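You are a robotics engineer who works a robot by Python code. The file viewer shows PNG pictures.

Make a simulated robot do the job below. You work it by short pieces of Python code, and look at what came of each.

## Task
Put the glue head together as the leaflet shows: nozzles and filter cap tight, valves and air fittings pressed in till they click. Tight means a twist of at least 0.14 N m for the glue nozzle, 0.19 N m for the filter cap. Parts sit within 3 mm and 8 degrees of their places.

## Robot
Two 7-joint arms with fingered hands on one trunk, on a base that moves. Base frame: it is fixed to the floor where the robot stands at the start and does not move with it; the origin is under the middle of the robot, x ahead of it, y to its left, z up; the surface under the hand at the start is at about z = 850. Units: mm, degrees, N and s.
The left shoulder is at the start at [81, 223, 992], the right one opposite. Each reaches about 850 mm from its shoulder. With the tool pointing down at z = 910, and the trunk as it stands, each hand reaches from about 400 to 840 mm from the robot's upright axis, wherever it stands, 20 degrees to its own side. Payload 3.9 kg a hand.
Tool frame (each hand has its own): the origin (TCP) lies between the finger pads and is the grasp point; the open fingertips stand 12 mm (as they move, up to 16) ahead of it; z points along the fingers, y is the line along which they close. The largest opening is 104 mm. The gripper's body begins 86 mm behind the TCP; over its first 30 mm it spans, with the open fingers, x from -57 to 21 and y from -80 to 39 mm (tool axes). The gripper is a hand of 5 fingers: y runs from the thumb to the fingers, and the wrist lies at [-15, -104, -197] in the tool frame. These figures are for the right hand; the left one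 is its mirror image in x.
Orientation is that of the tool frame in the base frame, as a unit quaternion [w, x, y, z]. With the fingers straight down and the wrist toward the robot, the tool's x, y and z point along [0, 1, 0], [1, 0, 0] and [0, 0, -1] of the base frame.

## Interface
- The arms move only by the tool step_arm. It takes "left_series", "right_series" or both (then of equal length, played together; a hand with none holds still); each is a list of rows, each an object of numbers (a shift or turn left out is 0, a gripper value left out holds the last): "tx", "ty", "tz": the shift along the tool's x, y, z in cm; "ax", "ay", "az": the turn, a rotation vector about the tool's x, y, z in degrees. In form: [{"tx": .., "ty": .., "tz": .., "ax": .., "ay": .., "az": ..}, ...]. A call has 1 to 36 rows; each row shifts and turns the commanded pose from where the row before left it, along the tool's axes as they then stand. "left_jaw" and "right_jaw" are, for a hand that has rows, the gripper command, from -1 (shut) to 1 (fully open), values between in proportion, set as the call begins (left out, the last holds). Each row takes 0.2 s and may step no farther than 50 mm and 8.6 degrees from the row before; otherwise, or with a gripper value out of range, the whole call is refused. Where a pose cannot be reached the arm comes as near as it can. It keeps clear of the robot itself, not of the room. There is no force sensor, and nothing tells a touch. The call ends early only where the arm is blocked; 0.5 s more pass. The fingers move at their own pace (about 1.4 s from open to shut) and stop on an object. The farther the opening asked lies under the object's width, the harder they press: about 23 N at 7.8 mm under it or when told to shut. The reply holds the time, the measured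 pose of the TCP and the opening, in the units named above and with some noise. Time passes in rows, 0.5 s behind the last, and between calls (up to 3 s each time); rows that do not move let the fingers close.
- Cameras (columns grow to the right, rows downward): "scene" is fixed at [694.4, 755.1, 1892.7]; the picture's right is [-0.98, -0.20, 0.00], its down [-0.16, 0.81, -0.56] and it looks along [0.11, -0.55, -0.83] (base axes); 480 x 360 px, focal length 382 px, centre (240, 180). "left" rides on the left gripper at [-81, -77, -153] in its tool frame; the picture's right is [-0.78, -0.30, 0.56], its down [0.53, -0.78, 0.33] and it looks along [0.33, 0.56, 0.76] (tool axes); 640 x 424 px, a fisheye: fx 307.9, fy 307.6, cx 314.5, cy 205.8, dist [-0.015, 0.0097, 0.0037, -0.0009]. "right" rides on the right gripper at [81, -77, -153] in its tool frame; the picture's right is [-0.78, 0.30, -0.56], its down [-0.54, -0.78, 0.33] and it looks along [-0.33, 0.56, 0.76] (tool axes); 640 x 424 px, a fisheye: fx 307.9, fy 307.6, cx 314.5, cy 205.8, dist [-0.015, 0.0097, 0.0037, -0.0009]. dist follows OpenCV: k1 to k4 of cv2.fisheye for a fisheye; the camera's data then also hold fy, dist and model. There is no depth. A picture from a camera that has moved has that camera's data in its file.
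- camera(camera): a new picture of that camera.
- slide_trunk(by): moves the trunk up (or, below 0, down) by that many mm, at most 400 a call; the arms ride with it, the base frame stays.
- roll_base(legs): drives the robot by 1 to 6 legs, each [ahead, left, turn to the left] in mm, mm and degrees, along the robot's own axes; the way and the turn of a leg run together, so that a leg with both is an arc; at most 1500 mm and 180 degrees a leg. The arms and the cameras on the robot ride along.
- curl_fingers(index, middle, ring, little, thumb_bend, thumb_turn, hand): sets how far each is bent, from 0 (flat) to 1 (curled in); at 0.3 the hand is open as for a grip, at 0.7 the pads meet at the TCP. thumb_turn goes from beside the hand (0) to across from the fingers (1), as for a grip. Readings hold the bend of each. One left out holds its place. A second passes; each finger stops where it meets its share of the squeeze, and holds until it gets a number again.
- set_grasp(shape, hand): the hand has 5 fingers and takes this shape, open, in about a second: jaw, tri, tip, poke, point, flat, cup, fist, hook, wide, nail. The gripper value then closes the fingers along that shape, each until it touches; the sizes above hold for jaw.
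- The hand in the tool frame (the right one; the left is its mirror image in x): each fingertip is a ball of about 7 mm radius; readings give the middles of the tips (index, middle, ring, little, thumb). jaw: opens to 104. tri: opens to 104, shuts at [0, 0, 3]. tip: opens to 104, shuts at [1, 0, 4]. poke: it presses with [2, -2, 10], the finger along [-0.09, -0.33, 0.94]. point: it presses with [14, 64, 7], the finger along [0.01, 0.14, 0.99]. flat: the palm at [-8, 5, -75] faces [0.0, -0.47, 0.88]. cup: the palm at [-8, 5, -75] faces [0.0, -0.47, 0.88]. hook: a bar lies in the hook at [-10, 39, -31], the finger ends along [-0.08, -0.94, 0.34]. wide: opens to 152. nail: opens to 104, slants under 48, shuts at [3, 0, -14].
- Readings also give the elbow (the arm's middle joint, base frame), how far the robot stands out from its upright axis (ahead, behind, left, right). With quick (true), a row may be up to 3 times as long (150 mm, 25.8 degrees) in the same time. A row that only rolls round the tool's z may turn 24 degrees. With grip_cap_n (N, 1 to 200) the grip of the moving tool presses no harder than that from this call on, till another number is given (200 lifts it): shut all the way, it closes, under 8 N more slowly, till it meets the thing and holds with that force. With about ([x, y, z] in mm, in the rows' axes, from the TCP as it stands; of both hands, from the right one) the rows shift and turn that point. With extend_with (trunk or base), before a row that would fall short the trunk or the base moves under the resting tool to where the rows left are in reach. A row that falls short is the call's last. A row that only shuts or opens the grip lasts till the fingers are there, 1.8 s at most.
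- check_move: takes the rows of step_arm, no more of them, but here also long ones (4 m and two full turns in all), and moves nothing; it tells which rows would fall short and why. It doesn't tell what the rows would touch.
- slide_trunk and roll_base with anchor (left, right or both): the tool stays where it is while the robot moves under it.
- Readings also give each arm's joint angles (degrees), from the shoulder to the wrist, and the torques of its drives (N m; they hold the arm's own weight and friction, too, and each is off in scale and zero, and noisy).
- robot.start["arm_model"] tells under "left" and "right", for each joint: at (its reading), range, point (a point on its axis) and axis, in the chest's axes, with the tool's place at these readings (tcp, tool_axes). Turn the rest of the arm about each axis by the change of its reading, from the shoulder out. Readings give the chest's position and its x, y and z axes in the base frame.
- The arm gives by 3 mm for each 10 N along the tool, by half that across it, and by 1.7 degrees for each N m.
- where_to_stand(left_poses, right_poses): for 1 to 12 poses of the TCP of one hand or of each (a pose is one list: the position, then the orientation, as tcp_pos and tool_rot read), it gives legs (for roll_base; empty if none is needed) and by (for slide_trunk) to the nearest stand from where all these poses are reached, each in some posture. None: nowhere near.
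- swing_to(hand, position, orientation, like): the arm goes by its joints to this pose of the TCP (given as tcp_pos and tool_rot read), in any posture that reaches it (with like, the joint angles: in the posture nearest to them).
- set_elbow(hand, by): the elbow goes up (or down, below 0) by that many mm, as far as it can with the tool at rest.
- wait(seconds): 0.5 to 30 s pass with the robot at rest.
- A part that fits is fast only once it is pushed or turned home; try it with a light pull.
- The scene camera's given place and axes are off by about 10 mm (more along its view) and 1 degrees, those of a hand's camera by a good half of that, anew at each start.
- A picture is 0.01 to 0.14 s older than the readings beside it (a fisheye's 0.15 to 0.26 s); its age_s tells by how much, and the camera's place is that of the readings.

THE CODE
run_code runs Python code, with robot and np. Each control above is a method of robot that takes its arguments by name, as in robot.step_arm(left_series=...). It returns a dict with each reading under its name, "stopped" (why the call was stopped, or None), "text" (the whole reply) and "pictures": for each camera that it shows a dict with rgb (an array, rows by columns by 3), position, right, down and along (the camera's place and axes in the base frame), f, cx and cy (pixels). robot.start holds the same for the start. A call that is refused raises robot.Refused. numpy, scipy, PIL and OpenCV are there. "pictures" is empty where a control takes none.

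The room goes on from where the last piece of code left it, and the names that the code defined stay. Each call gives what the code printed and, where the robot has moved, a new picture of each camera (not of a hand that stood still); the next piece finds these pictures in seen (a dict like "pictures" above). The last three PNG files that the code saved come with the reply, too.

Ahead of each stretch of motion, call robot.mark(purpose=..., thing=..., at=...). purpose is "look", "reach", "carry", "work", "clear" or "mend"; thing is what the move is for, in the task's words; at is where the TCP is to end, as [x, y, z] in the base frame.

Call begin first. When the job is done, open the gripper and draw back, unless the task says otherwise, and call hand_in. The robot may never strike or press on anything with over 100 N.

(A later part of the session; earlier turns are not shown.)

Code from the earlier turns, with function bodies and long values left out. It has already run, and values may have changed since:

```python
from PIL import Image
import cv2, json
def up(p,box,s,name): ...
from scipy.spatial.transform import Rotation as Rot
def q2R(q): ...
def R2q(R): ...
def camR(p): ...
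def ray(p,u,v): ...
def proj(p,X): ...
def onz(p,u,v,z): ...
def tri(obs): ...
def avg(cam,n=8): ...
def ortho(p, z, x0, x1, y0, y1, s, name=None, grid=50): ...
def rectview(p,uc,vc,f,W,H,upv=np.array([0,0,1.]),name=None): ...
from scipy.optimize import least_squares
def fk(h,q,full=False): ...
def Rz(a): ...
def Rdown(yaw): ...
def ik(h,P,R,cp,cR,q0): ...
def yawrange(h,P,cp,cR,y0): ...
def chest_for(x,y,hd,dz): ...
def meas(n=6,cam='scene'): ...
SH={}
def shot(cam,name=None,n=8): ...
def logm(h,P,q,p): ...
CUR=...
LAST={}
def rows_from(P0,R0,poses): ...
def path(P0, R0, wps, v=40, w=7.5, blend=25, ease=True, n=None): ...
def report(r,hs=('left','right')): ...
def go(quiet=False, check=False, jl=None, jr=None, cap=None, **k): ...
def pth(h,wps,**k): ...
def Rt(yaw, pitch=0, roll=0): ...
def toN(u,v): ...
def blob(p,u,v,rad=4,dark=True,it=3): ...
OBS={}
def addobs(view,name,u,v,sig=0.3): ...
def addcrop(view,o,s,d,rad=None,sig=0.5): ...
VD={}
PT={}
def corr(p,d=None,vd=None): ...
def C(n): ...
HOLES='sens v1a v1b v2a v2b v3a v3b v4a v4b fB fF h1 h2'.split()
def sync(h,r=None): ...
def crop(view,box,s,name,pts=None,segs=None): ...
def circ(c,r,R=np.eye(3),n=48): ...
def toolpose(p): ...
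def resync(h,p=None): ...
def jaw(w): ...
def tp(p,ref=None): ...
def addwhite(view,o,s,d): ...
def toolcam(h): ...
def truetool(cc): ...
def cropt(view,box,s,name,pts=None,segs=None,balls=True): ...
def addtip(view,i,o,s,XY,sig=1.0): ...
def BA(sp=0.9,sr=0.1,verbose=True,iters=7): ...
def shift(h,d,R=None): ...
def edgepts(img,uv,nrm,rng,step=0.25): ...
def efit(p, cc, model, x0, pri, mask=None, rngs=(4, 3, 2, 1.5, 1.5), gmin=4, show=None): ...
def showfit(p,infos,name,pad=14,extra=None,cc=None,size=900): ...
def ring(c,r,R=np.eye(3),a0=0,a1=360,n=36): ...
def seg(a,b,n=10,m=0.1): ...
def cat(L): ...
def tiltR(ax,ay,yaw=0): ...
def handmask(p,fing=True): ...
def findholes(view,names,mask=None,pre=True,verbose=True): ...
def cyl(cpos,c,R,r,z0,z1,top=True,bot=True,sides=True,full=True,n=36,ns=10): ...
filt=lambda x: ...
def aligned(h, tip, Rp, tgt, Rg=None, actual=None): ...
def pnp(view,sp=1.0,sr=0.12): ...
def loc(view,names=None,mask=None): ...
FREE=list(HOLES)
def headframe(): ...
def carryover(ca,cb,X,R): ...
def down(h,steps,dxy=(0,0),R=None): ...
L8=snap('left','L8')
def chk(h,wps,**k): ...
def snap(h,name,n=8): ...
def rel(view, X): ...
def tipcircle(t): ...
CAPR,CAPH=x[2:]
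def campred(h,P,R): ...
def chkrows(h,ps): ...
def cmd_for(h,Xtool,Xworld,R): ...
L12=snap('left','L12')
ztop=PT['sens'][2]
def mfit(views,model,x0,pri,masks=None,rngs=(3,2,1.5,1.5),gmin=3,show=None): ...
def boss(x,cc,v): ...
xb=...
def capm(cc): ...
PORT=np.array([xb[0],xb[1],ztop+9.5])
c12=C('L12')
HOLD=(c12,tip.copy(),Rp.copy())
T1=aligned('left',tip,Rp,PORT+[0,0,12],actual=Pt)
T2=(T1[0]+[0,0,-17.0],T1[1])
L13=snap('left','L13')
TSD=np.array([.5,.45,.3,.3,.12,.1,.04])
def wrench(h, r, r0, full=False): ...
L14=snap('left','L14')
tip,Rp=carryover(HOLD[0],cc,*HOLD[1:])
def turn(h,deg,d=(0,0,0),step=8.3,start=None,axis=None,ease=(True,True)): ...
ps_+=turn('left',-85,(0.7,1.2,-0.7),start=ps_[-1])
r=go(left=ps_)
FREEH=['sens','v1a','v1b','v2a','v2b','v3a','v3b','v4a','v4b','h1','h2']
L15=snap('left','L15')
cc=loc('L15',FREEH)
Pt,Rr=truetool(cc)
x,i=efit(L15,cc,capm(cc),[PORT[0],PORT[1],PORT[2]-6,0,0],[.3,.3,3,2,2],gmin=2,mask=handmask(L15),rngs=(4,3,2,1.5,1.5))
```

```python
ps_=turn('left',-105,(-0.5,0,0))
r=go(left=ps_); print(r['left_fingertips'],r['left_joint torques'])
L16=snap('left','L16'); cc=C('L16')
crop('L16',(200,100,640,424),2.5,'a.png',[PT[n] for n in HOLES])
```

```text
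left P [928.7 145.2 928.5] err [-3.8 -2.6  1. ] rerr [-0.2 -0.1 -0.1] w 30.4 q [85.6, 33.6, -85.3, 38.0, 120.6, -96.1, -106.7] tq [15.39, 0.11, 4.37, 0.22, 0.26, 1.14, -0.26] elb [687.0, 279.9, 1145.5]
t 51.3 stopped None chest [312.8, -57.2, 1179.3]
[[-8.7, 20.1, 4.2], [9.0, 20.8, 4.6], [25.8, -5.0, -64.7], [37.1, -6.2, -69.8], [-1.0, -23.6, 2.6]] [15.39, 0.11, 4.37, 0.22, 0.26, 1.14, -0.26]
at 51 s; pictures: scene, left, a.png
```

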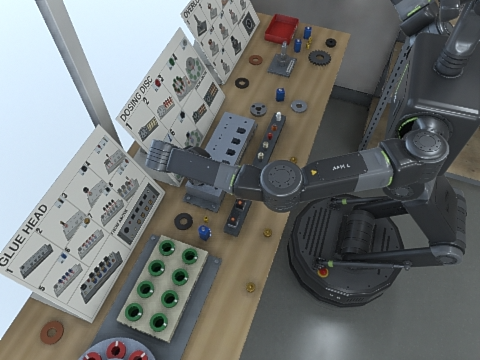

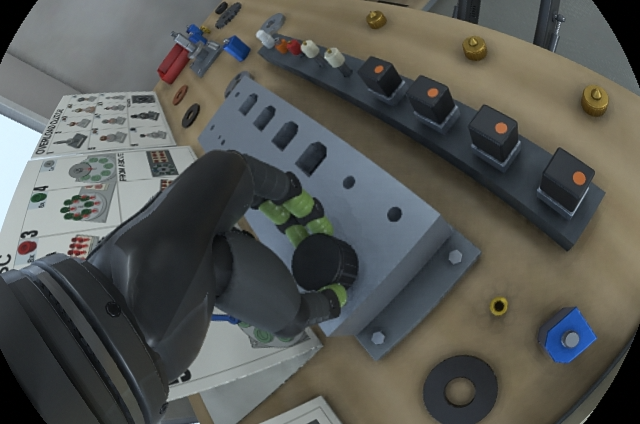

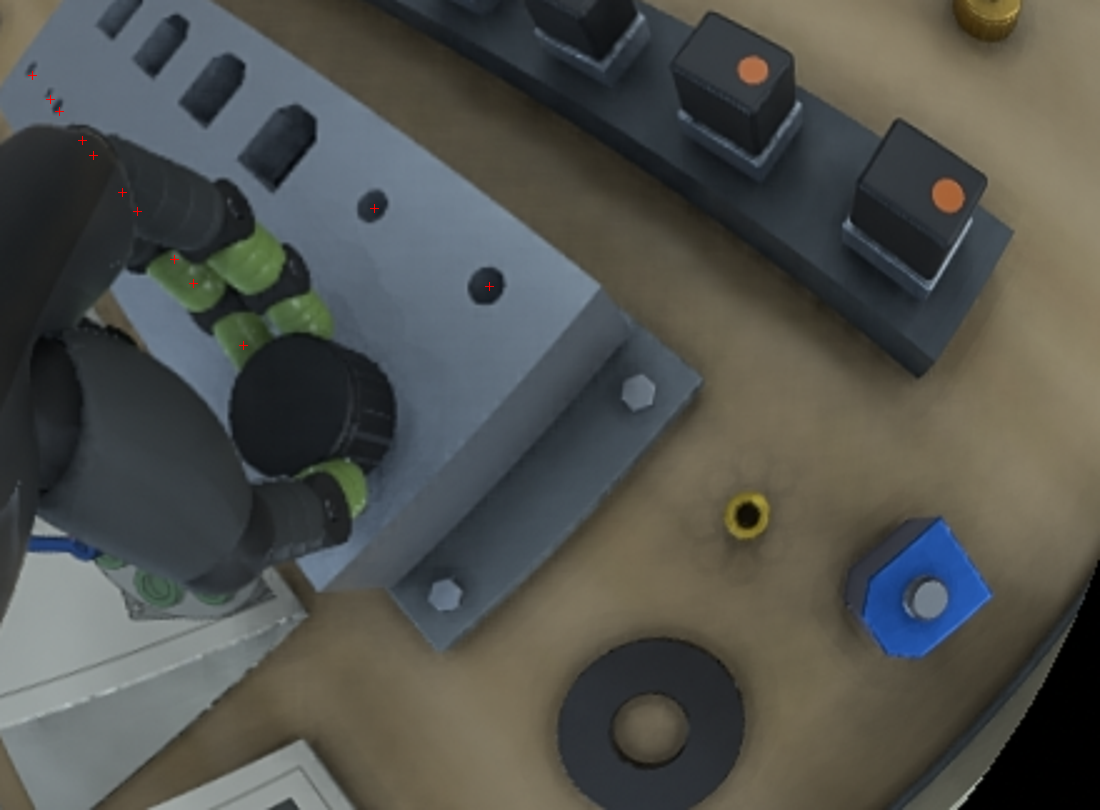

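```python
addcrop('L16',(200,100),2.5,dict(d1=(948,195),d2=(753,70),m1top=(929,598),ringL=(651,727),boltBL=(445,595)),sig=0.3)
addcrop('L16',(0,0),1,dict(d3=(434.5,92.5),d4=(379.5,69)),sig=0.6)
findholes('L16',['h1','h2'])
r16=L16['r']
robot.mark(purpose='work',thing='filter cap',at=list(CUR['left'][0]))
r=go(left=down('left',[0]),jl=jaw(54)); print('wrench before release',wrench('left',r16,r)); 
ps_=turn('left',190,(-0.4,-1.2,0.7))
r=go(left=ps_); print(r['left_fingertips'])
L17=snap('left','L17'); cc=loc('L17',['sens','v1a','v1b','v2a','v2b','h2']); Pt,Rr=truetool(cc); print('off',Pt-CUR['left'][0],Rot.from_matrix(Rr@CUR['left'][1].T).as_rotvec(degrees=True))
x,i=efit(L17,cc,capm(cc),[PORT[0],PORT[1],PORT[2]-7,0,0],[.3,.3,3,2,2],gmin=2,mask=handmask(L17),rngs=(4,3,2,1.5,1.5)); print((x[:3]-PORT).round(2),x[3:],i['good'],i['n'],Rr.T@(x[:3]-Pt))
showfit(L17,[i],'a.png',pad=20)
```

```text
[('h1', [0.29, -0.82, 0.42]), ('h2', [-0.21, -1.01, 0.37])]
left P [929.3 146.4 925.8] err [-3.2 -1.4 -1.7] rerr [ 0.1 -0.2 -0.3] w 53.6 q [85.5, 33.8, -85.3, 38.6, 120.4, -95.7, -106.6] tq [17.15, 1.34, 4.55, 0.51, 0.74, -0.06, 0.05] elb [688.1, 279.2, 1150.6]
t 53.6 stopped None chest [314.4, -57.1, 1179.1]
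wrench before release [-4.92  1.62  5.14 -0.07 -0.01  0.12]
left P [929.8 146.  925.2] err [-2.3 -0.6 -3. ] rerr [-0.1 -0.1  0.1] w 53.6 q [90.4, 34.8, -97.2, 79.6, 60.6, -102.4, 122.3] tq [16.19, 0.05, 5.82, -0.37, -0.64, -0.4, 0.02] elb [689.9, 284.3, 1170.5]
t 58.8 stopped None chest [316.3, -57.6, 1181.1]
[[-9.4, 33.8, 3.6], [8.8, 34.3, 4.0], [25.8, -6.9, -55.0], [36.4, -8.3, -61.5], [0.1, -35.2, 3.4]]
pnp L17 4 rms 0.11 [-0.95  0.1  -0.55 -0.11  0.04 -0.71]
pnp L17 4 rms 0.11 [-0.95  0.1  -0.55 -0.11  0.04 -0.71]
off [-2.23516421 -0.80398132 -3.75372145] [-0.073834   -0.17213767 -0.58447384]
[ 0.41 -0.65 -3.56] [6.73979138 3.24146873] 47 54 [-0.22223254  0.9329985  13.83593104]
at 59 s; pictures: scene, left, a.png
```

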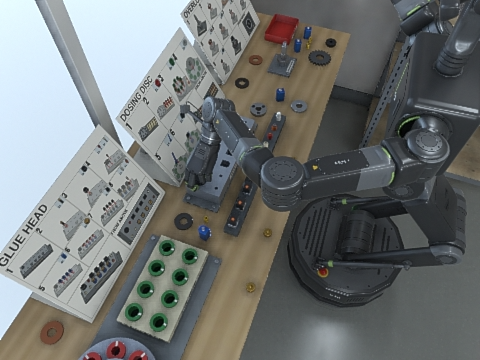

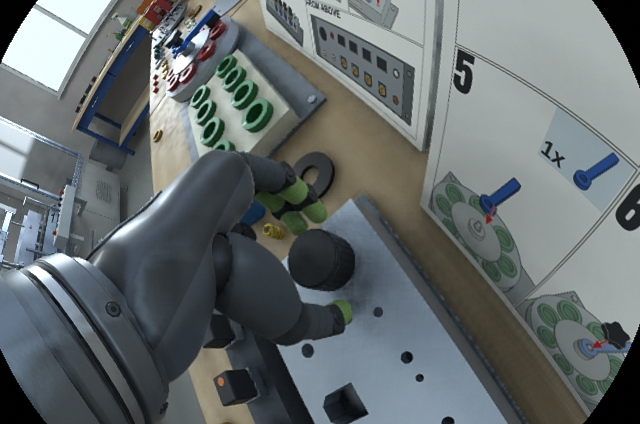

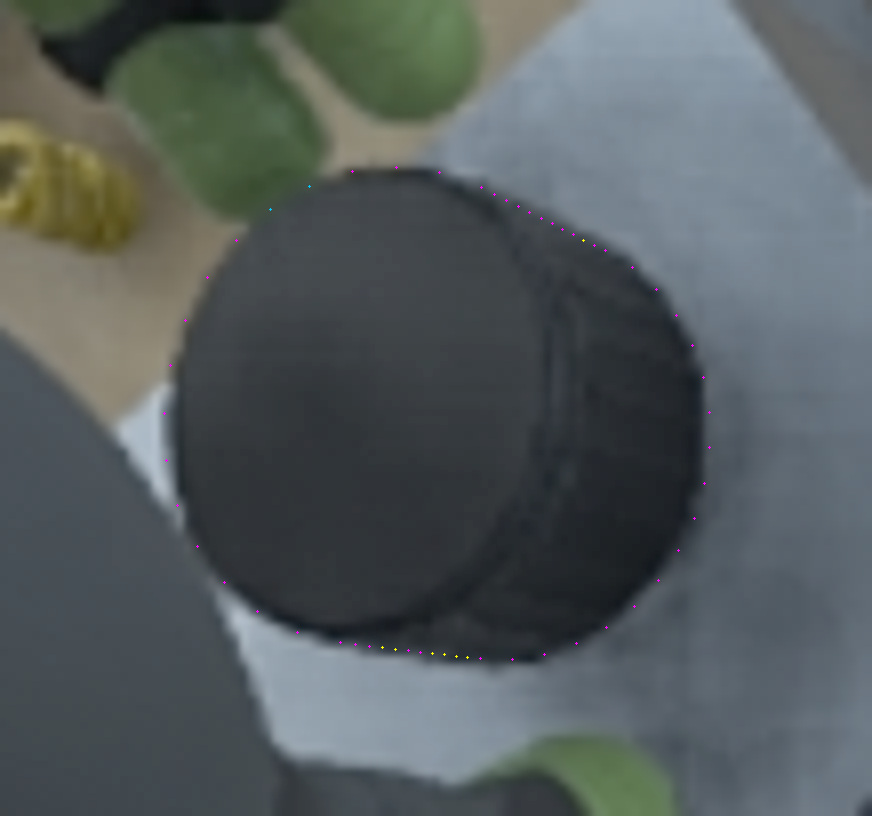

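```python
for k in [k for k in OBS if k[0] in('L15',)]: pass
BA(sp=1.2,sr=0.3,verbose=['L12','L13','L14','L15','L16','L17'])
o,HYAW=headframe(); ztop=PT['sens'][2]
NOM=dict(sens=(0,34),fB=(0,-192),fF=(-55,-192),h1=(-63,86),h2=(-59,40)); 
for i in range(4): NOM[f'v{i+1}a']=(0,-48*i); NOM[f'v{i+1}b']=(0,-48*i-15)
for n in HOLES: print(n,(Rz(HYAW).T@(PT[n]-PT['v1a']))[:2].round(2)-NOM[n],end='; ')
HO=np.mean([PT[n]-Rz(HYAW)@np.r_[NOM[n],0] for n in HOLES],0); print(HO,HYAW)
def HW(x,y,z=0): return HO+Rz(HYAW)@np.array([x,y,z],float)
def WH(X): return Rz(HYAW).T@(np.array(X)-HO)
def orthoH(view,z,x0,x1,y0,y1,s,name=None):
    p=C(view); xs=np.arange(x1,x0,-1/s); ys=np.arange(y1,y0,-1/s)
    X=np.stack(list(np.meshgrid(xs,ys,indexing='ij'))+[np.full((len(xs),len(ys)),z)],-1)@Rz(HYAW).T+HO
    uv=proj(p,X).astype(np.float32); im=cv2.remap(p['rgb'],uv[...,0],uv[...,1],cv2.INTER_CUBIC)
    for x in np.arange(np.ceil(x0/10)*10,x1,10):
        r=int(round((x1-x)*s)); cv2.line(im,(0,r),(12,r),(255,0,0),1); cv2.putText(im,str(int(x)),(14,r+4),0,0.35,(255,0,0),1)
    for y in np.arange(np.ceil(y0/20)*20,y1,20):
        c=int(round((y1-y)*s)); cv2.line(im,(c,0),(c,12),(255,0,0),1); cv2.putText(im,str(int(y)),(c-12,24),0,0.35,(255,0,0),1)
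    if name: Image.fromarray(im).save(name)
    return im
Image.fromarray(np.vstack([orthoH('L9',0,-100,35,-225,120,4),orthoH('L15',0,-100,35,-225,120,4)])).save('a.png')
```

```text
L12 4 rms 0.03 vd [ 0.25  0.55  0.15  0.09  0.14 -0.03] []
L13 4 rms 0.04 vd [ 0.75 -0.16  1.32  0.03  0.01  0.01] []
L14 4 rms 0.03 vd [ 0.03  0.05  0.23  0.13 -0.01 -0.05] []
L15 11 rms 0.06 vd [ 1.9  -1.82 -0.11  0.13 -0.    1.14] []
L16 9 rms 0.14 vd [-0.76  0.05 -0.45  0.16  0.08  0.44] []
L17 4 rms 0.03 vd [-0.91 -0.04 -0.42 -0.14  0.13 -0.85] []
tips [[-0.9, 0.1], [0.5, 0.9], [-1.1, -0.2], [1.3, -0.8]]
left [-2.23  0.07 -5.51 -0.08 -0.33 -0.5 ] +- [0.49 0.5  0.79 0.11 0.1  0.11]
right [-2.14  0.75  6.44 -0.46 -0.53  0.16] +- [1.57 1.63 1.67 0.22 0.22 0.21]
scene [-13.18  -6.3   16.54  -1.38   1.12   0.69] +- [4.29 3.85 2.81 0.33 0.34 0.32]
sens [-0.05 -0.04]; v1a [0. 0.]; v1b [-0.01 -0.05]; v2a [-0.08  0.03]; v2b [-0.07  0.13]; v3a [-0.    0.18]; v3b [-0.02  0.18]; v4a [-0.02  0.23]; v4b [-0.03  0.22]; fB [-0.04  0.19]; fF [0.01 0.41]; h1 [ 0.08 -0.25]; h2 [ 0.07 -0.14]; [924.09794614  67.06343989 904.80746783] -10.47125800978141
at 59 s; pictures: a.png
```

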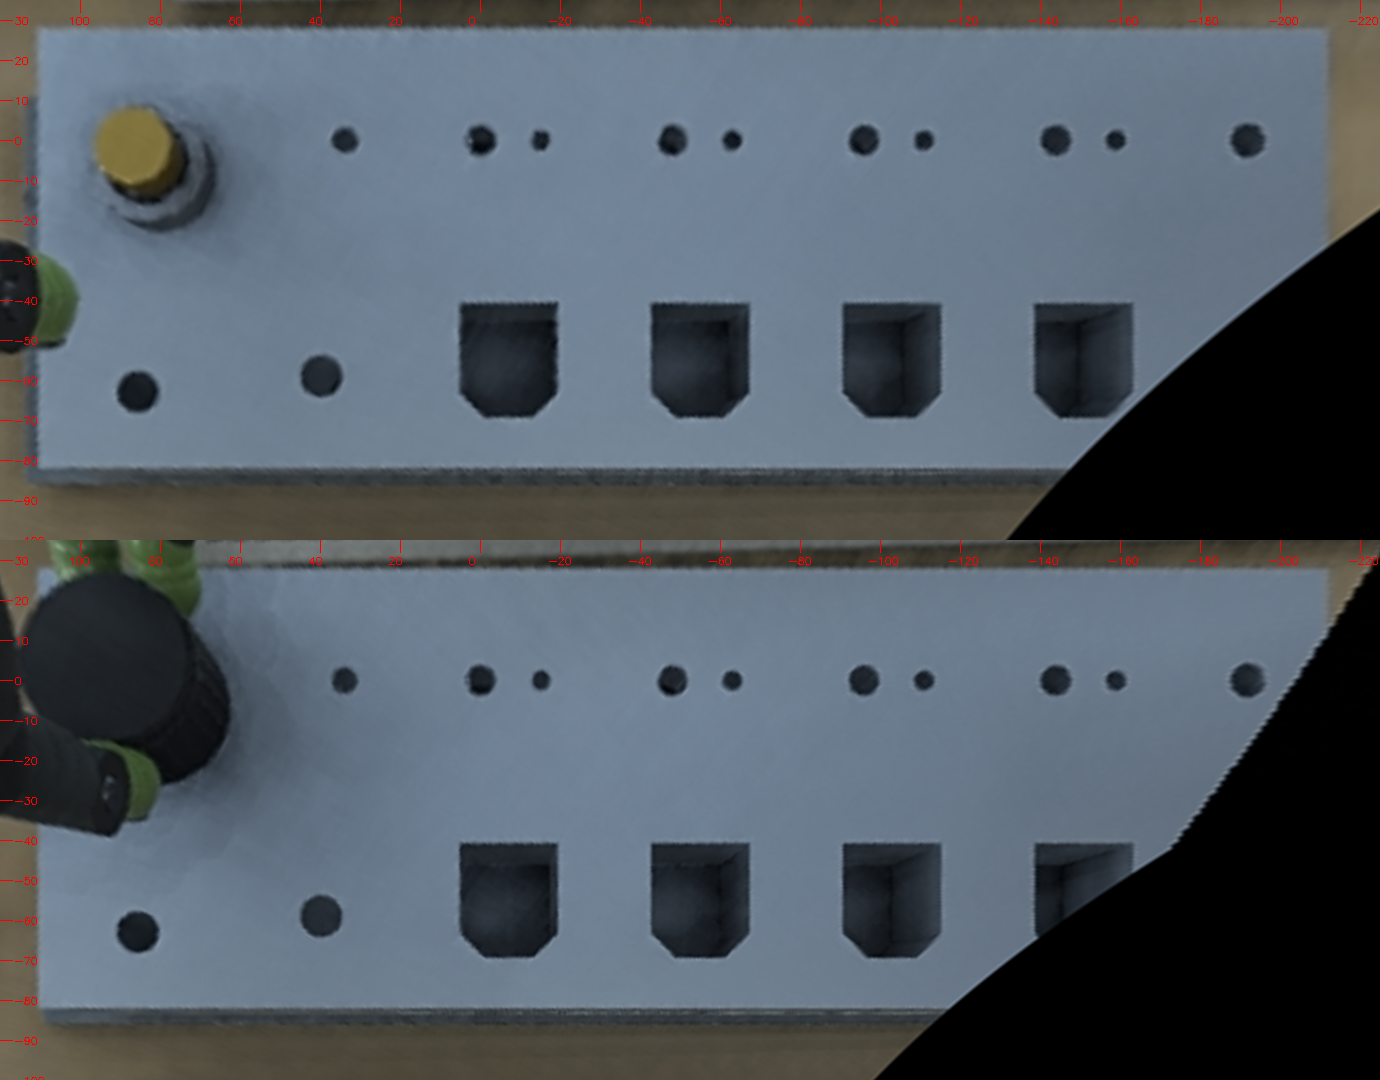

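```python
HR=dict(sens=3.15,fB=4.15,fF=4.15,h1=5.15,h2=5.15); HR.update({f'v{i}a':3.65 for i in range(1,5)}); HR.update({f'v{i}b':2.35 for i in range(1,5)})
def pocket(i,a=14.3,b=12.3,c=6.2,z=0):
    x,y=-55,-7-48*i
    return [HW(x+p,y+q,z) for p,q in [(a,b),(a,-b),(-a+c,-b),(-a,-b+c),(-a,b-c),(-a+c,b),(a,b)]]
RECT=[28,-82,110.3,-212]
def headedges(free,pockets,rect=None):
    L=[ring(HW(*NOM[n]),HR[n],n=14) for n in free]
    for i in pockets:
        P=pocket(i); L+=[seg(P[k],P[k+1],n,.15) for k,n in enumerate((6,6,2,3,2,6))]
    a,b,c,d=RECT if rect is None else rect
    L+=[seg(HW(a,c),HW(a,d),50,.01),seg(HW(b,c),HW(b,d),50,.01),seg(HW(a,c),HW(b,c),24,.03),seg(HW(a,d),HW(b,d),16,.03)]
    return cat(L)
BODY={}
BODY['left']=np.zeros((424,640),np.uint8); cv2.fillPoly(BODY['left'],[np.array([(0,262),(50,248),(88,252),(110,228),(160,185),(200,152),(235,146),(268,158),(300,178),(318,200),(300,235),(285,250),(305,275),(335,275),(345,305),(338,325),(300,342),(265,335),(222,308),(205,350),(180,375),(168,424),(0,424)])],1)
BODY['right']=np.zeros((424,640),np.uint8); cv2.fillPoly(BODY['right'],[np.array([(640,245),(590,240),(545,195),(490,160),(440,132),(405,134),(365,152),(335,168),(325,185),(345,215),(350,270),(320,275),(300,290),(305,325),(350,335),(440,308),(470,350),(505,385),(500,424),(640,424)])],1)
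POCK=[0,1,2,3]; OCC=[] # OCC: (centre, radius, z0, z1) things standing on the head
def occmask(cc,extra=()):
    m=np.zeros((424,640),np.uint8)
    for c,r,z0,z1 in list(OCC)+list(extra):
        U=proj(cc,np.vstack([circ([c[0],c[1],z0],r+1.5,n=16),circ([c[0],c[1],z1],r+1.5,n=16)])); cv2.fillConvexPoly(m,cv2.convexHull(np.round(U).astype(np.int32)),1)
    return m>0
def loc(view,extra=(),show=None,sp=1.5,sr=(.25,.25,.6),rngs=(6,4,2.5,1.5,1.2),verbose=True):
    p=SH[view]; h=p['cam']; img=p['rgb'].astype(float); A,B=headedges(FREE,POCK); y=VD.get(view,np.zeros(6)).copy(); pri=np.r_[[sp]*3,sr]
    m0=(BODY[h]>0)|handmask(p)|(p['rgb'].max(2)<3)
    m0=cv2.dilate(m0.astype(np.uint8),np.ones((3,3),np.uint8))>0
    for rng in rngs:
        cc=corr(p,None,y); mask=m0|occmask(cc,extra)
        uv=proj(cc,A); tg=proj(cc,B)-uv; tg/=np.linalg.norm(tg,axis=1)[:,None]+1e-12; nrm=np.stack([tg[:,1],-tg[:,0]],-1)
        d,g=edgepts(img,uv,nrm,rng); iu=np.round(uv).astype(int)
        w=np.clip(g/12,0,1)*(g>4)*((iu[:,0]>4)&(iu[:,0]<635)&(iu[:,1]>4)&(iu[:,1]<419))*(~mask[np.clip(iu[:,1],0,423),np.clip(iu[:,0],0,639)])
        tgt=uv+nrm*d[:,None]
        def rho(z):
            o=np.empty((3,len(z))); t=1+z; o[0]=np.log(t); o[1]=1/t; o[2]=-1/t**2; o[0,-6:]=z[-6:]; o[1,-6:]=1; o[2,-6:]=0; return o
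        s=least_squares(lambda y: np.r_[w*((proj(corr(p,None,y),A)-tgt)*nrm).sum(1)/0.3,y/pri],y,loss=rho,f_scale=max(1,rng/1.0),x_scale=pri); y=s.x
    VD[view]=y; cc=C(view); uv=proj(cc,A); e=((uv-tgt)*nrm).sum(1); gd=(w>0)&(np.abs(e)<.6)
    Pt,Rr=truetool(cc)
    if verbose: print('loc',view,int(gd.sum()),'/',int((w>0).sum()),'rms',np.sqrt((e[gd]**2).mean()).round(2),'vd',y.round(2),*(('off',(Pt-p['cmd'][0]).round(2),Rot.from_matrix(Rr@p['cmd'][1].T).as_rotvec(degrees=True).round(2)) if 'cmd' in p else ()))
    if show: showfit(p,[dict(uv=uv[w>0],w=w[w>0],gd=gd[w>0])],show,size=1200)
    return cc
def rm(x,cc,v):
    a,b,c,d=x; return cat([seg(HW(a,c),HW(a,d),50,.01),seg(HW(b,c),HW(b,d),50,.01),seg(HW(a,c),HW(b,c),24,.03),seg(HW(a,d),HW(b,d),16,.03)])
vs=['L6','L7','L9','L12','L16','L1']
RECT=list(mfit(vs,rm,RECT,[1]*4,masks={v:(BODY['left']>0) for v in vs})); print(RECT)
CAPO=(PORT,19,ztop,ztop+30)
for v in ['L6','L7','L9']: loc(v,[(PORT,15,ztop,ztop+70)])
for v in ['L12','L13','L14','L15','L16','L17']: loc(v,[(PORT,19,ztop,ztop+(55 if v=='L12' else 32))],show='a.png' if v=='L17' else None)
xb=mfit(['L6','L7','L9','L12'],boss,[PORT[0],PORT[1],10,13.9,9.75],[2,2,2,1,1],masks={v:handmask(SH[v]) for v in ['L6','L7','L12']}); print(xb,WH(np.r_[xb[:2],ztop]))
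PORT=np.array([xb[0],xb[1],ztop+9.5])
def capm2(cc,c,R,r=CAPR,H=CAPH,ch=1.2): return cat(cyl(cc['position'],c,R,r,0,H-ch,full=False))
for v in ['L13','L14','L15','L16','L17']:
    cc=C(v); x,i=efit(SH[v],cc,lambda x: capm2(cc,np.array([PORT[0]+x[0],PORT[1]+x[1],ztop+x[2]]),np.eye(3),H=x[3],r=x[4]),[0,0,4,CAPH,CAPR],[.1,.1,4,1,.3],gmin=2,mask=handmask(SH[v]),rngs=(4,3,2,1.5,1.5),show='b.png' if v=='L17' else None); print(v,x.round(2),i['good'],i['n'])
```

```text
[('L6', 106, 106), ('L7', 105, 105), ('L9', 113, 113), ('L12', 47, 47), ('L16', 97, 97), ('L1', 140, 140)]
[np.float64(28.01608931513347), np.float64(-81.97065686178519), np.float64(110.70639862727353), np.float64(-211.90095859610898)]
loc L6 361 / 361 rms 0.13 vd [ 0.53  0.41 -0.04 -0.02  0.23 -0.05]
loc L7 359 / 359 rms 0.13 vd [-0.58  0.3   1.1  -0.25 -0.39 -0.  ]
loc L9 363 / 363 rms 0.13 vd [ 0.9  -0.12 -1.27  0.03  0.26 -0.03]
loc L12 130 / 130 rms 0.12 vd [ 0.75  1.42  0.39 -0.15  0.26 -0.11] off [-1.25  0.79 -3.78] [-0.22  0.04 -0.37]
loc L13 123 / 123 rms 0.14 vd [ 1.11  0.61  1.41 -0.19  0.12 -0.04] off [-1.47  0.89 -1.01] [-0.18 -0.05 -0.35]
loc L14 119 / 119 rms 0.14 vd [ 0.79  1.07  0.03 -0.17  0.23 -0.11] off [-1.55  1.23 -1.27] [-0.09 -0.17 -0.41]
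loc L15 344 / 344 rms 0.14 vd [ 2.28 -1.76  0.25  0.14  0.13  1.13] off [-1.94 -2.07  0.91] [-0.22 -0.29  0.84]
loc L16 278 / 278 rms 0.15 vd [-0.74  0.3  -0.95  0.07  0.13  0.46] off [-4.15 -1.33 -0.3 ] [-0.15  0.08  0.25]
loc L17 106 / 106 rms 0.13 vd [-0.6   0.62 -0.47 -0.33  0.23 -0.91] off [-2.08 -0.73 -3.89] [-0.3   0.02 -0.79]
[('L6', 47, 48), ('L7', 47, 48), ('L9', 48, 48), ('L12', 32, 32)]
[929.70142157 147.23048766   9.44928962  13.85466791   9.8678976 ] [-9.05958418 79.85035015 -0.0034702 ]
L13 [ 0.16  0.08  8.08 24.21 18.7 ] 31 33
L14 [ 0.21  0.1   4.71 23.69 18.79] 32 34
L15 [ 0.04 -0.08  4.92 23.43 18.99] 31 32
L16 [-0.25 -0.08  3.66 23.91 18.76] 33 33
L17 [ 0.1   0.04  4.25 23.02 19.01] 54 54
at 59 s; pictures: a.png, b.png
```

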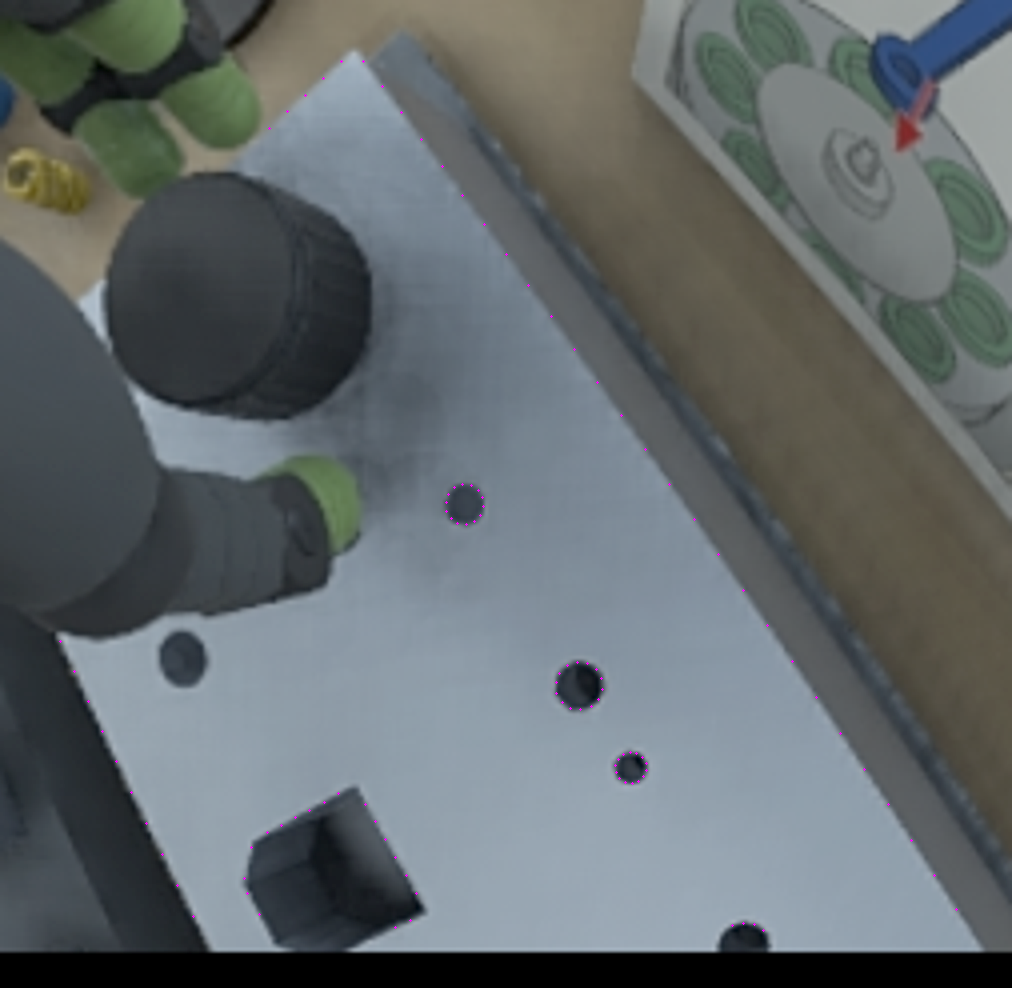

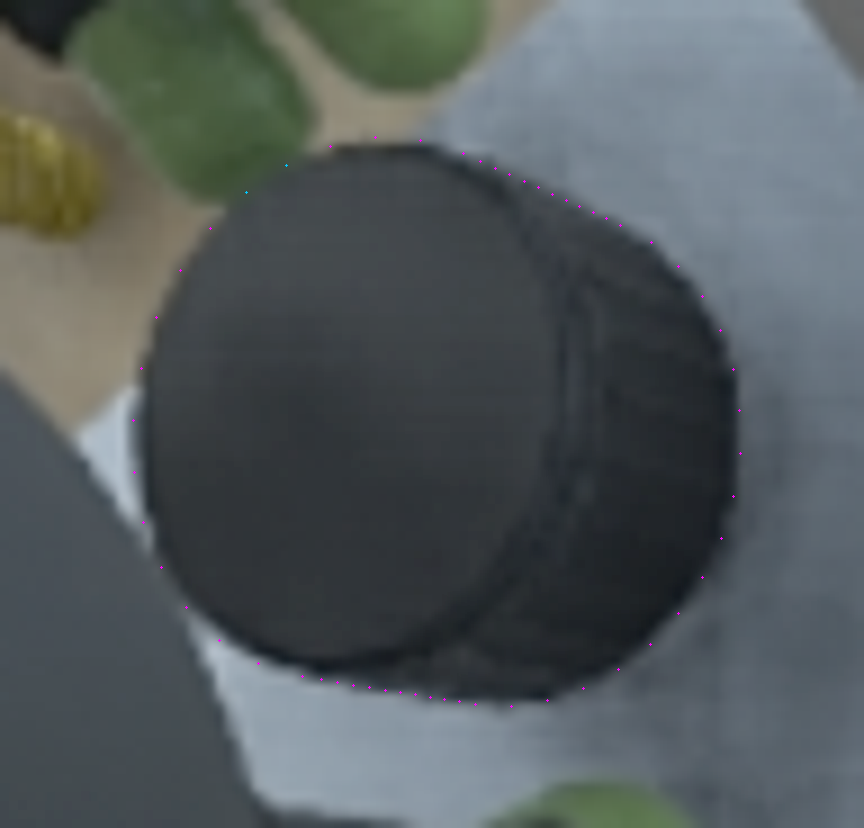

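```python
CAPR,CAPH=19.0,23.2
rb=LAST['r']
r=go(left=down('left',[0]),jl=-1,cap=14); print(r['left_fingertips'])
r=go(left=turn('left',-95,(0.3,1.0,-1.8))); print(r['left_fingertips'],wrench('left',r,L8['r']))
def capz(v,show=None):
    cc=loc(v,[(PORT,19,ztop,ztop+30)]); x,i=efit(SH[v],cc,lambda x: capm2(cc,np.array([PORT[0]+x[0],PORT[1]+x[1],ztop+x[2]]),np.eye(3),H=CAPH,r=CAPR),[0,0,3.5],[.1,.1,4],gmin=2,mask=handmask(SH[v]),rngs=(4,3,2,1.5,1.5),show=show); print(v,'cap',x.round(2),i['good'],i['n'])
L18=snap('left','L18'); capz('L15'); capz('L16'); capz('L17'); capz('L18','a.png')
```

```text
left P [929.9 145.7 925.1] err [-2.2 -0.9 -3.1] rerr [-0.  -0.2 -0. ] w 30.7 q [90.4, 34.8, -97.3, 79.6, 60.4, -102.3, 122.1] tq [16.05, -0.81, 6.33, 0.07, -0.25, -0.26, -0.07] elb [687.7, 284.5, 1170.1]
t 60.7 stopped None chest [316.3, -57.3, 1181.1]
[[-8.6, 22.2, 3.8], [8.8, 22.9, 4.2], [25.1, -7.0, -59.7], [36.5, -7.0, -65.6], [-0.1, -22.0, 2.8]]
left P [929.5 146.  923. ] err [-2.9 -1.6 -3.4] rerr [ 0.1 -0.1 -0.2] w 30.3 q [93.2, 57.9, -100.6, 93.4, 73.5, -47.4, 26.3] tq [12.5, -0.22, 7.1, -1.74, -0.71, 0.9, -0.09] elb [613.3, 388.5, 1177.9]
t 63.8 stopped None chest [314.2, -57.8, 1177.0]
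[[-9.2, 20.5, 3.8], [8.8, 20.9, 3.0], [25.5, -5.0, -64.8], [36.7, -6.1, -69.9], [-1.4, -24.1, 3.5]] [-9.57  2.18  4.86 -0.23 -0.72  0.24]
loc L15 344 / 344 rms 0.14 vd [ 2.28 -1.76  0.25  0.14  0.13  1.13] off [-1.94 -2.07  0.91] [-0.22 -0.29  0.84]
L15 cap [ 0.05 -0.09  4.97] 32 32
loc L16 278 / 278 rms 0.15 vd [-0.74  0.3  -0.95  0.07  0.13  0.46] off [-4.15 -1.33 -0.3 ] [-0.15  0.08  0.25]
L16 cap [-0.18 -0.08  4.05] 33 33
loc L17 106 / 106 rms 0.13 vd [-0.6   0.62 -0.47 -0.33  0.23 -0.91] off [-2.08 -0.73 -3.89] [-0.3   0.02 -0.79]
L17 cap [0.1  0.04 4.13] 54 54
loc L18 365 / 365 rms 0.12 vd [ 1.51 -0.67  1.36 -0.03  0.15  0.52] off [-2.07 -1.2  -2.42] [0.2  0.1  0.33]
L18 cap [ 0.06 -0.09  4.09] 29 35
at 64 s; pictures: scene, left, a.png
```

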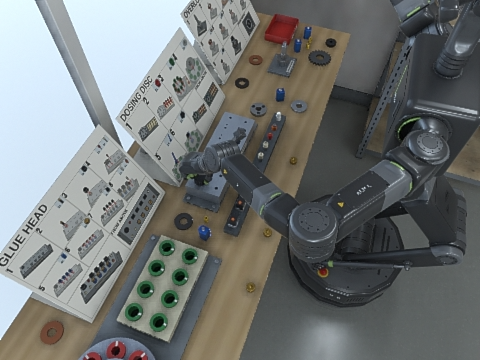

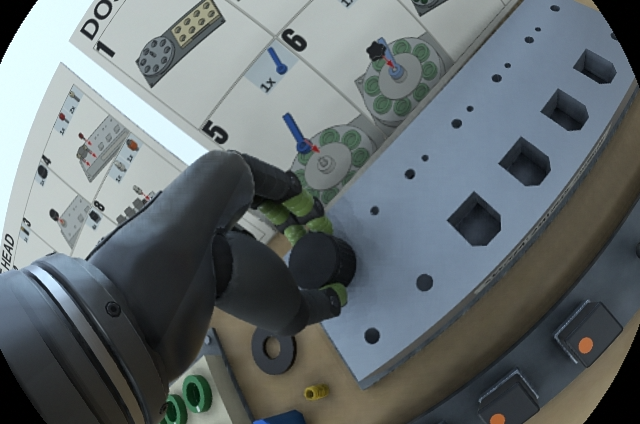

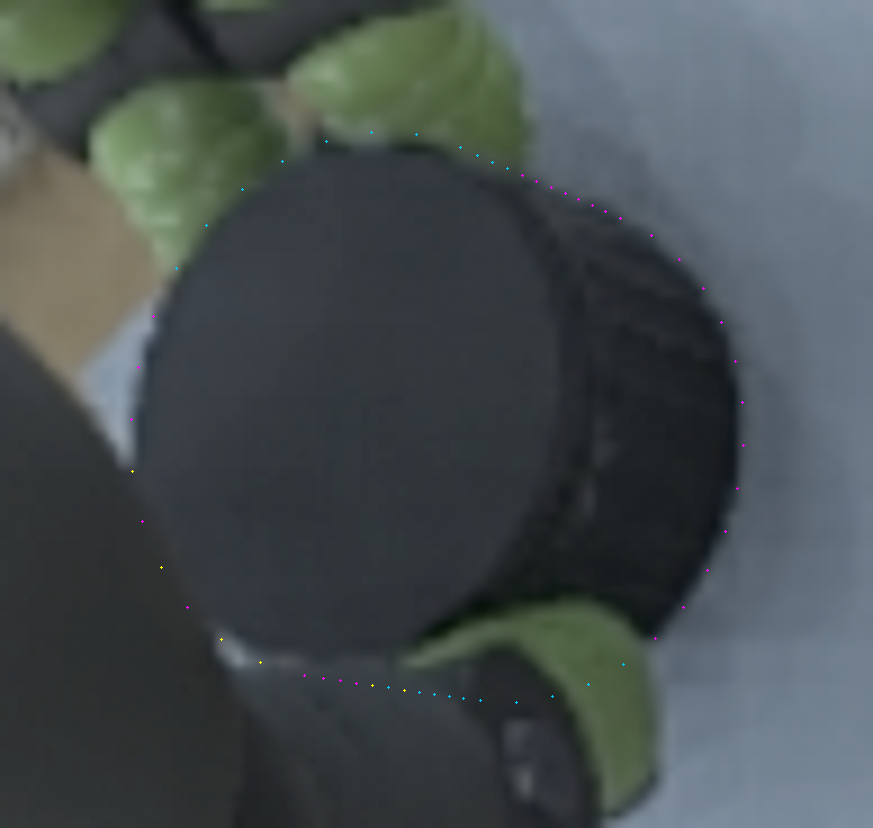

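```python
r=go(left=turn('left',-95,(-0.3,0,-0.5))); print(r['left_fingertips'])
L19=snap('left','L19'); capz('L19','a.png')
r16free=dict(L16['r']); r16free['left_joint torques']=[17.15,1.34,4.55,0.51,0.74,-0.06,0.05]
print(wrench('left',r,r16free))
def wcov(h,r):
    cR_=np.array(r['chest axes']).T; p,Rm,pts,axs=fk(h,r[h+'_joint angles'],True)
    J=np.array([np.r_[cR_@np.cross(axs[i],p-pts[i])/1000,cR_@axs[i]] for i in range(7)]); print(J.round(3))
    A=np.vstack([-J/TSD[:,None],np.diag(1/np.array([30,30,30,.3,.3,.3]))]); return np.sqrt(np.diag(np.linalg.inv(A.T@A)))
print(wcov('left',r))
def enh(view,box,s):
    im=Image.fromarray(SH[view]['rgb']).crop(box); im=np.array(im.resize((im.width*s,im.height*s),Image.BICUBIC)).astype(float)
    return np.clip(im*3,0,255).astype(np.uint8)
Image.fromarray(np.hstack([enh(v,(280,215,365,310),7) for v in ('L16','L19')])).save('b.png')
```

```text
left P [930.2 148.4 923.5] err [-1.9  0.8 -2.4] rerr [-0.2 -0.3 -0. ] w 29.5 q [85.6, 33.8, -86.7, 38.2, 121.6, -95.0, -107.2] tq [17.2, 0.25, 3.64, -0.53, 0.27, 0.58, -0.19] elb [689.0, 278.4, 1151.6]
t 66.8 stopped None chest [315.6, -57.0, 1180.7]
[[-8.8, 22.1, 4.5], [7.6, 22.8, 4.2], [24.6, -4.4, -66.0], [36.7, -6.1, -69.9], [0.1, -22.7, 3.2]]
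loc L19 277 / 277 rms 0.15 vd [-3.5  -1.06 -0.23 -0.1  -0.07  1.43] off [-2.74 -0.25 -2.43] [-0.2  -0.42  1.43]
L19 cap [-0.16 -0.09  3.31] 31 35
[-4.39  0.01  2.57 -0.14 -0.21  0.25]
[[ 0.251 -0.039  0.539 -0.152 -0.988 -0.   ]
 [ 0.014  0.568  0.008  0.11  -0.017  0.994]
 [ 0.109 -0.178  0.24  -0.901 -0.425  0.092]
 [-0.123 -0.258  0.02  -0.085 -0.035 -0.996]
 [-0.039 -0.198  0.093 -0.971  0.226  0.075]
 [ 0.209 -0.062 -0.035 -0.144 -0.811  0.567]
 [-0.037  0.007  0.008  0.273  0.518  0.81 ]]
[1.35735619 0.57989921 0.75643248 0.15190001 0.26628987 0.11910868]
at 67 s; pictures: scene, left, a.png, b.png
```

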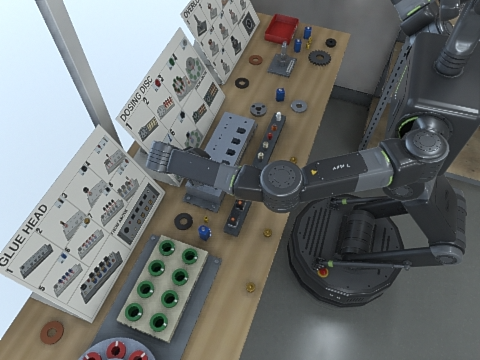

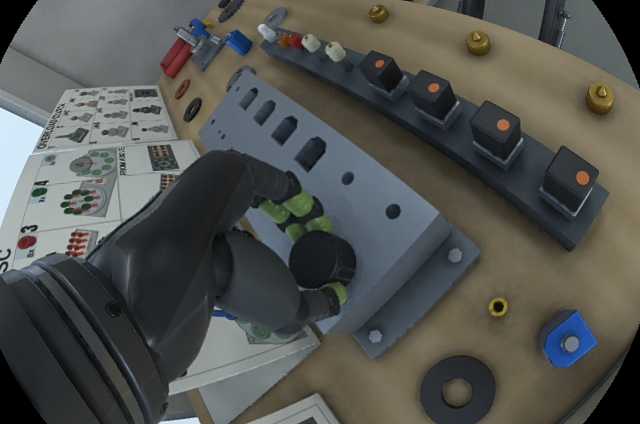

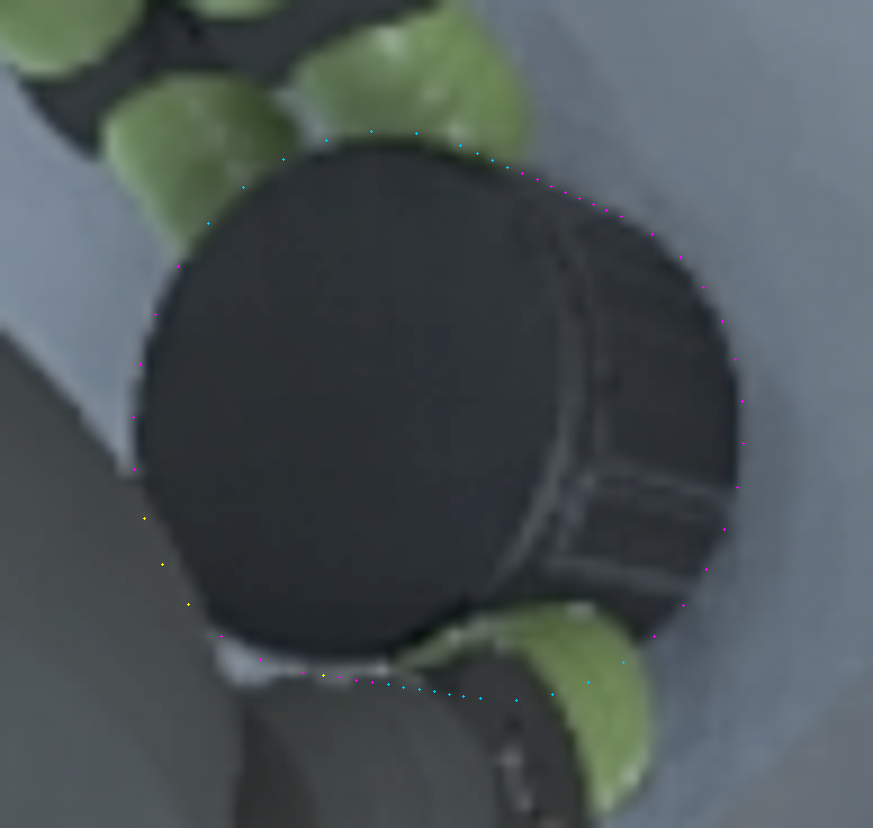

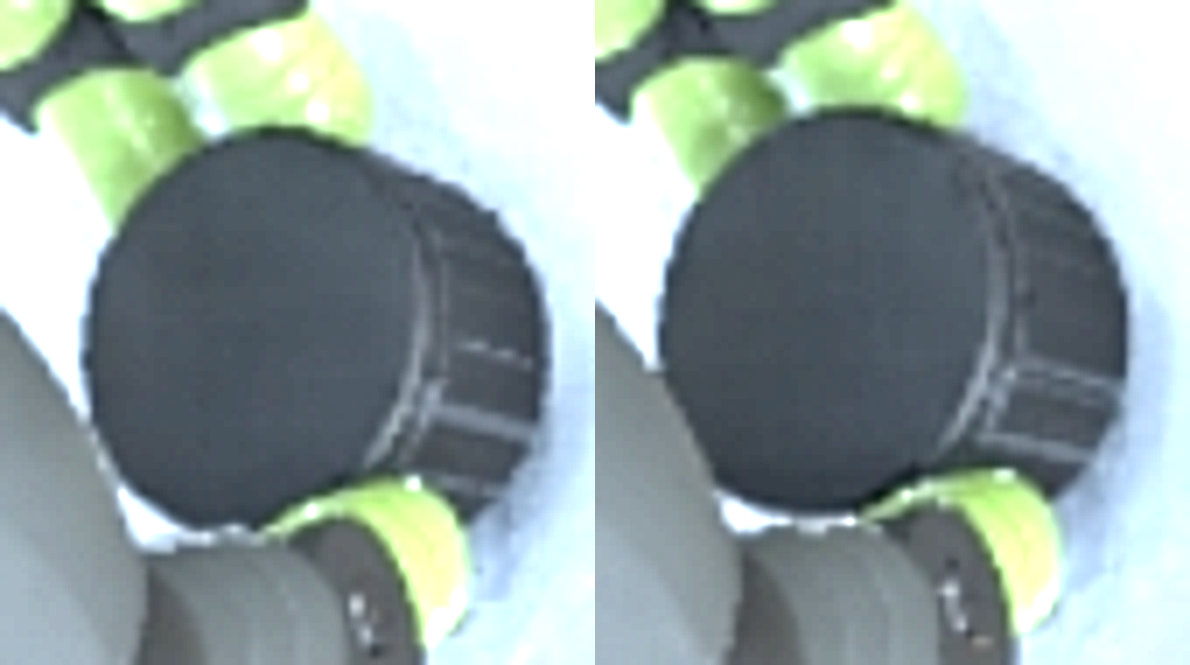

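```python
r=go(left=turn('left',-8,step=4,ease=(False,False))); print(r['left_fingertips'])
L20=snap('left','L20',12); capz('L20')
print(wrench('left',r,r16free))
Image.fromarray(np.hstack([enh(v,(280,215,365,310),7) for v in ('L19','L20')])).save('b.png')
def unroll(view,c,r,z0,z1,a0=-70,a1=70,s=6):
    cc=C(view); v=cc['position']-c; az=np.degrees(np.arctan2(v[1],v[0])); return az
def unrollimg(view,c,r,z0,z1,A,s=5,gain=3):
    cc=C(view); a=np.radians(np.arange(A[0],A[1],1/s)); z=np.linspace(z1,z0,90); aa,zz=np.meshgrid(a,z)
    uv=proj(cc,np.stack([c[0]+r*np.cos(aa),c[1]+r*np.sin(aa),zz],-1)).astype(np.float32)
    im=cv2.remap(SH[view]['rgb'],uv[...,0],uv[...,1],cv2.INTER_CUBIC).astype(float); return np.clip(im*gain,0,255).astype(np.uint8)
az=unroll('L19',PORT,19,0,0); print(az)
Image.fromarray(np.vstack([unrollimg(v,PORT,19,ztop+3,ztop+26,(az-80,az+80),s=7) for v in ('L16','L19','L20')])).save('a.png')
```

```text
left P [930.3 148.7 923.1] err [-1.8  1.1 -2.8] rerr [-0.4 -0.2  0.2] w 30.3 q [86.0, 29.1, -87.0, 30.1, 119.9, -101.2, -116.7] tq [17.17, -0.38, 3.3, -0.32, 0.48, 0.89, -0.27] elb [700.0, 252.3, 1150.1]
t 67.6 stopped None chest [315.5, -56.8, 1180.7]
[[-8.8, 22.1, 4.5], [7.6, 22.8, 4.2], [24.6, -4.4, -66.0], [36.7, -6.1, -69.9], [0.0, -21.9, 2.0]]
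loc L20 235 / 235 rms 0.17 vd [-4.21 -1.56 -0.18  0.14 -0.21  1.38] off [-2.77 -0.03 -2.99] [-0.22 -0.35  1.43]
L20 cap [-0.18 -0.08  3.24] 31 34
[-5.03  0.94  3.47 -0.13 -0.16  0.27]
110.03251992848917
at 68 s; pictures: scene, left, b.png, a.png
```

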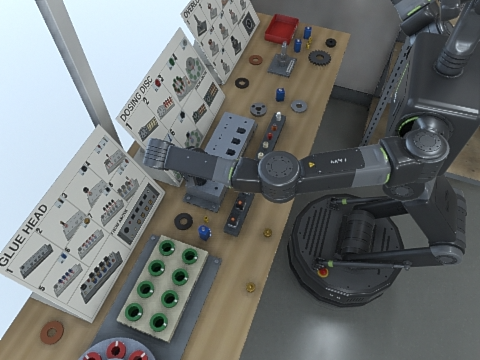

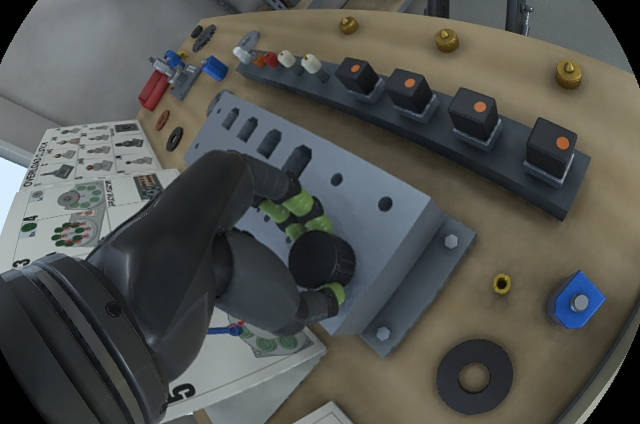

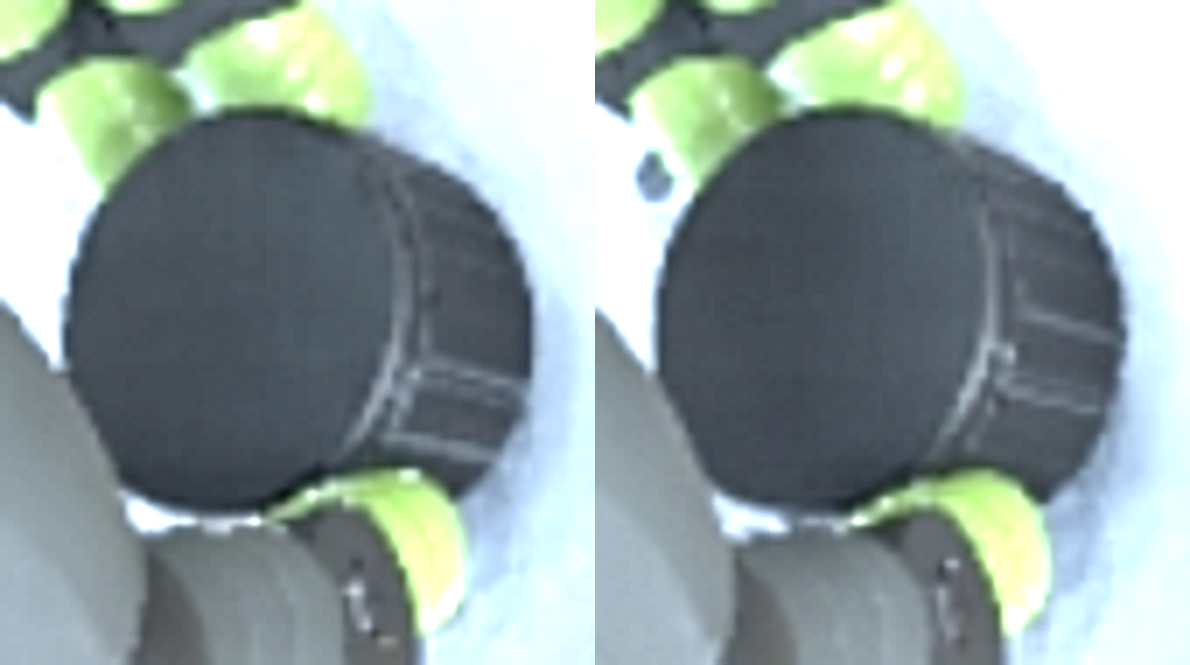

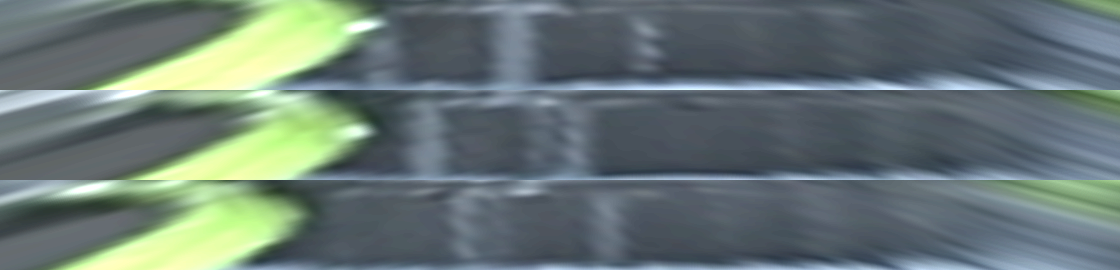

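```python
r20=r
r=go(left=down('left',[0]),jl=jaw(52),quiet=True); print('wrench before release',wrench('left',r20,r),r['left_joint torques'])
r=go(left=turn('left',188,(-0.8,-1.0,1.3)),quiet=True)
r=go(left=down('left',[0]),jl=-1,cap=14); print(r['left_fingertips'])
r=go(left=turn('left',-75,(0.0,0.8,-1.5))); print(r['left_fingertips'],wrench('left',r,L8['r']))
L21=snap('left','L21',12); capz('L21')
```

```text
wrench before release [-4.79  0.95  3.71  0.02 -0.05  0.08] [17.76, 0.5, 3.74, 0.16, 0.67, -0.25, -0.01]
left P [929.9 146.6 925.1] err [-1.4  0.  -2.1] rerr [ 0.1 -0.1 -0.3] w 31.5 q [93.2, 37.8, -100.9, 85.0, 59.8, -96.8, 116.2] tq [15.98, -0.91, 6.61, 0.23, -0.32, -0.01, 0.04] elb [681.2, 298.3, 1177.1]
t 76.2 stopped None chest [315.7, -56.8, 1179.0]
[[-9.0, 22.1, 4.1], [7.4, 22.4, 4.5], [25.3, -7.1, -60.1], [36.1, -8.0, -66.2], [0.3, -23.6, 1.9]]
left P [928.8 146.3 923.1] err [-2.5 -1.1 -2.6] rerr [0.3 0.  0. ] w 30.4 q [94.6, 56.8, -103.3, 95.9, 64.9, -50.9, 43.4] tq [12.53, -0.57, 6.71, -0.18, -0.2, 0.38, -0.03] elb [618.0, 388.6, 1179.8]
t 78.8 stopped None chest [314.5, -57.4, 1180.9]
[[-9.8, 21.6, 3.7], [8.8, 20.9, 4.3], [25.4, -5.2, -64.5], [36.7, -5.9, -70.2], [-0.9, -23.3, 3.3]] [-4.14  2.83  3.06 -0.51 -0.65 -0.01]
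loc L21 335 / 335 rms 0.14 vd [ 1.26 -1.98 -0.42  0.19 -0.43  1.22] off [-1.21 -0.38 -1.31] [ 0.42 -0.44  1.27]
L21 cap [ 0.1  -0.1   3.36] 31 34
at 79 s; pictures: scene, left
```

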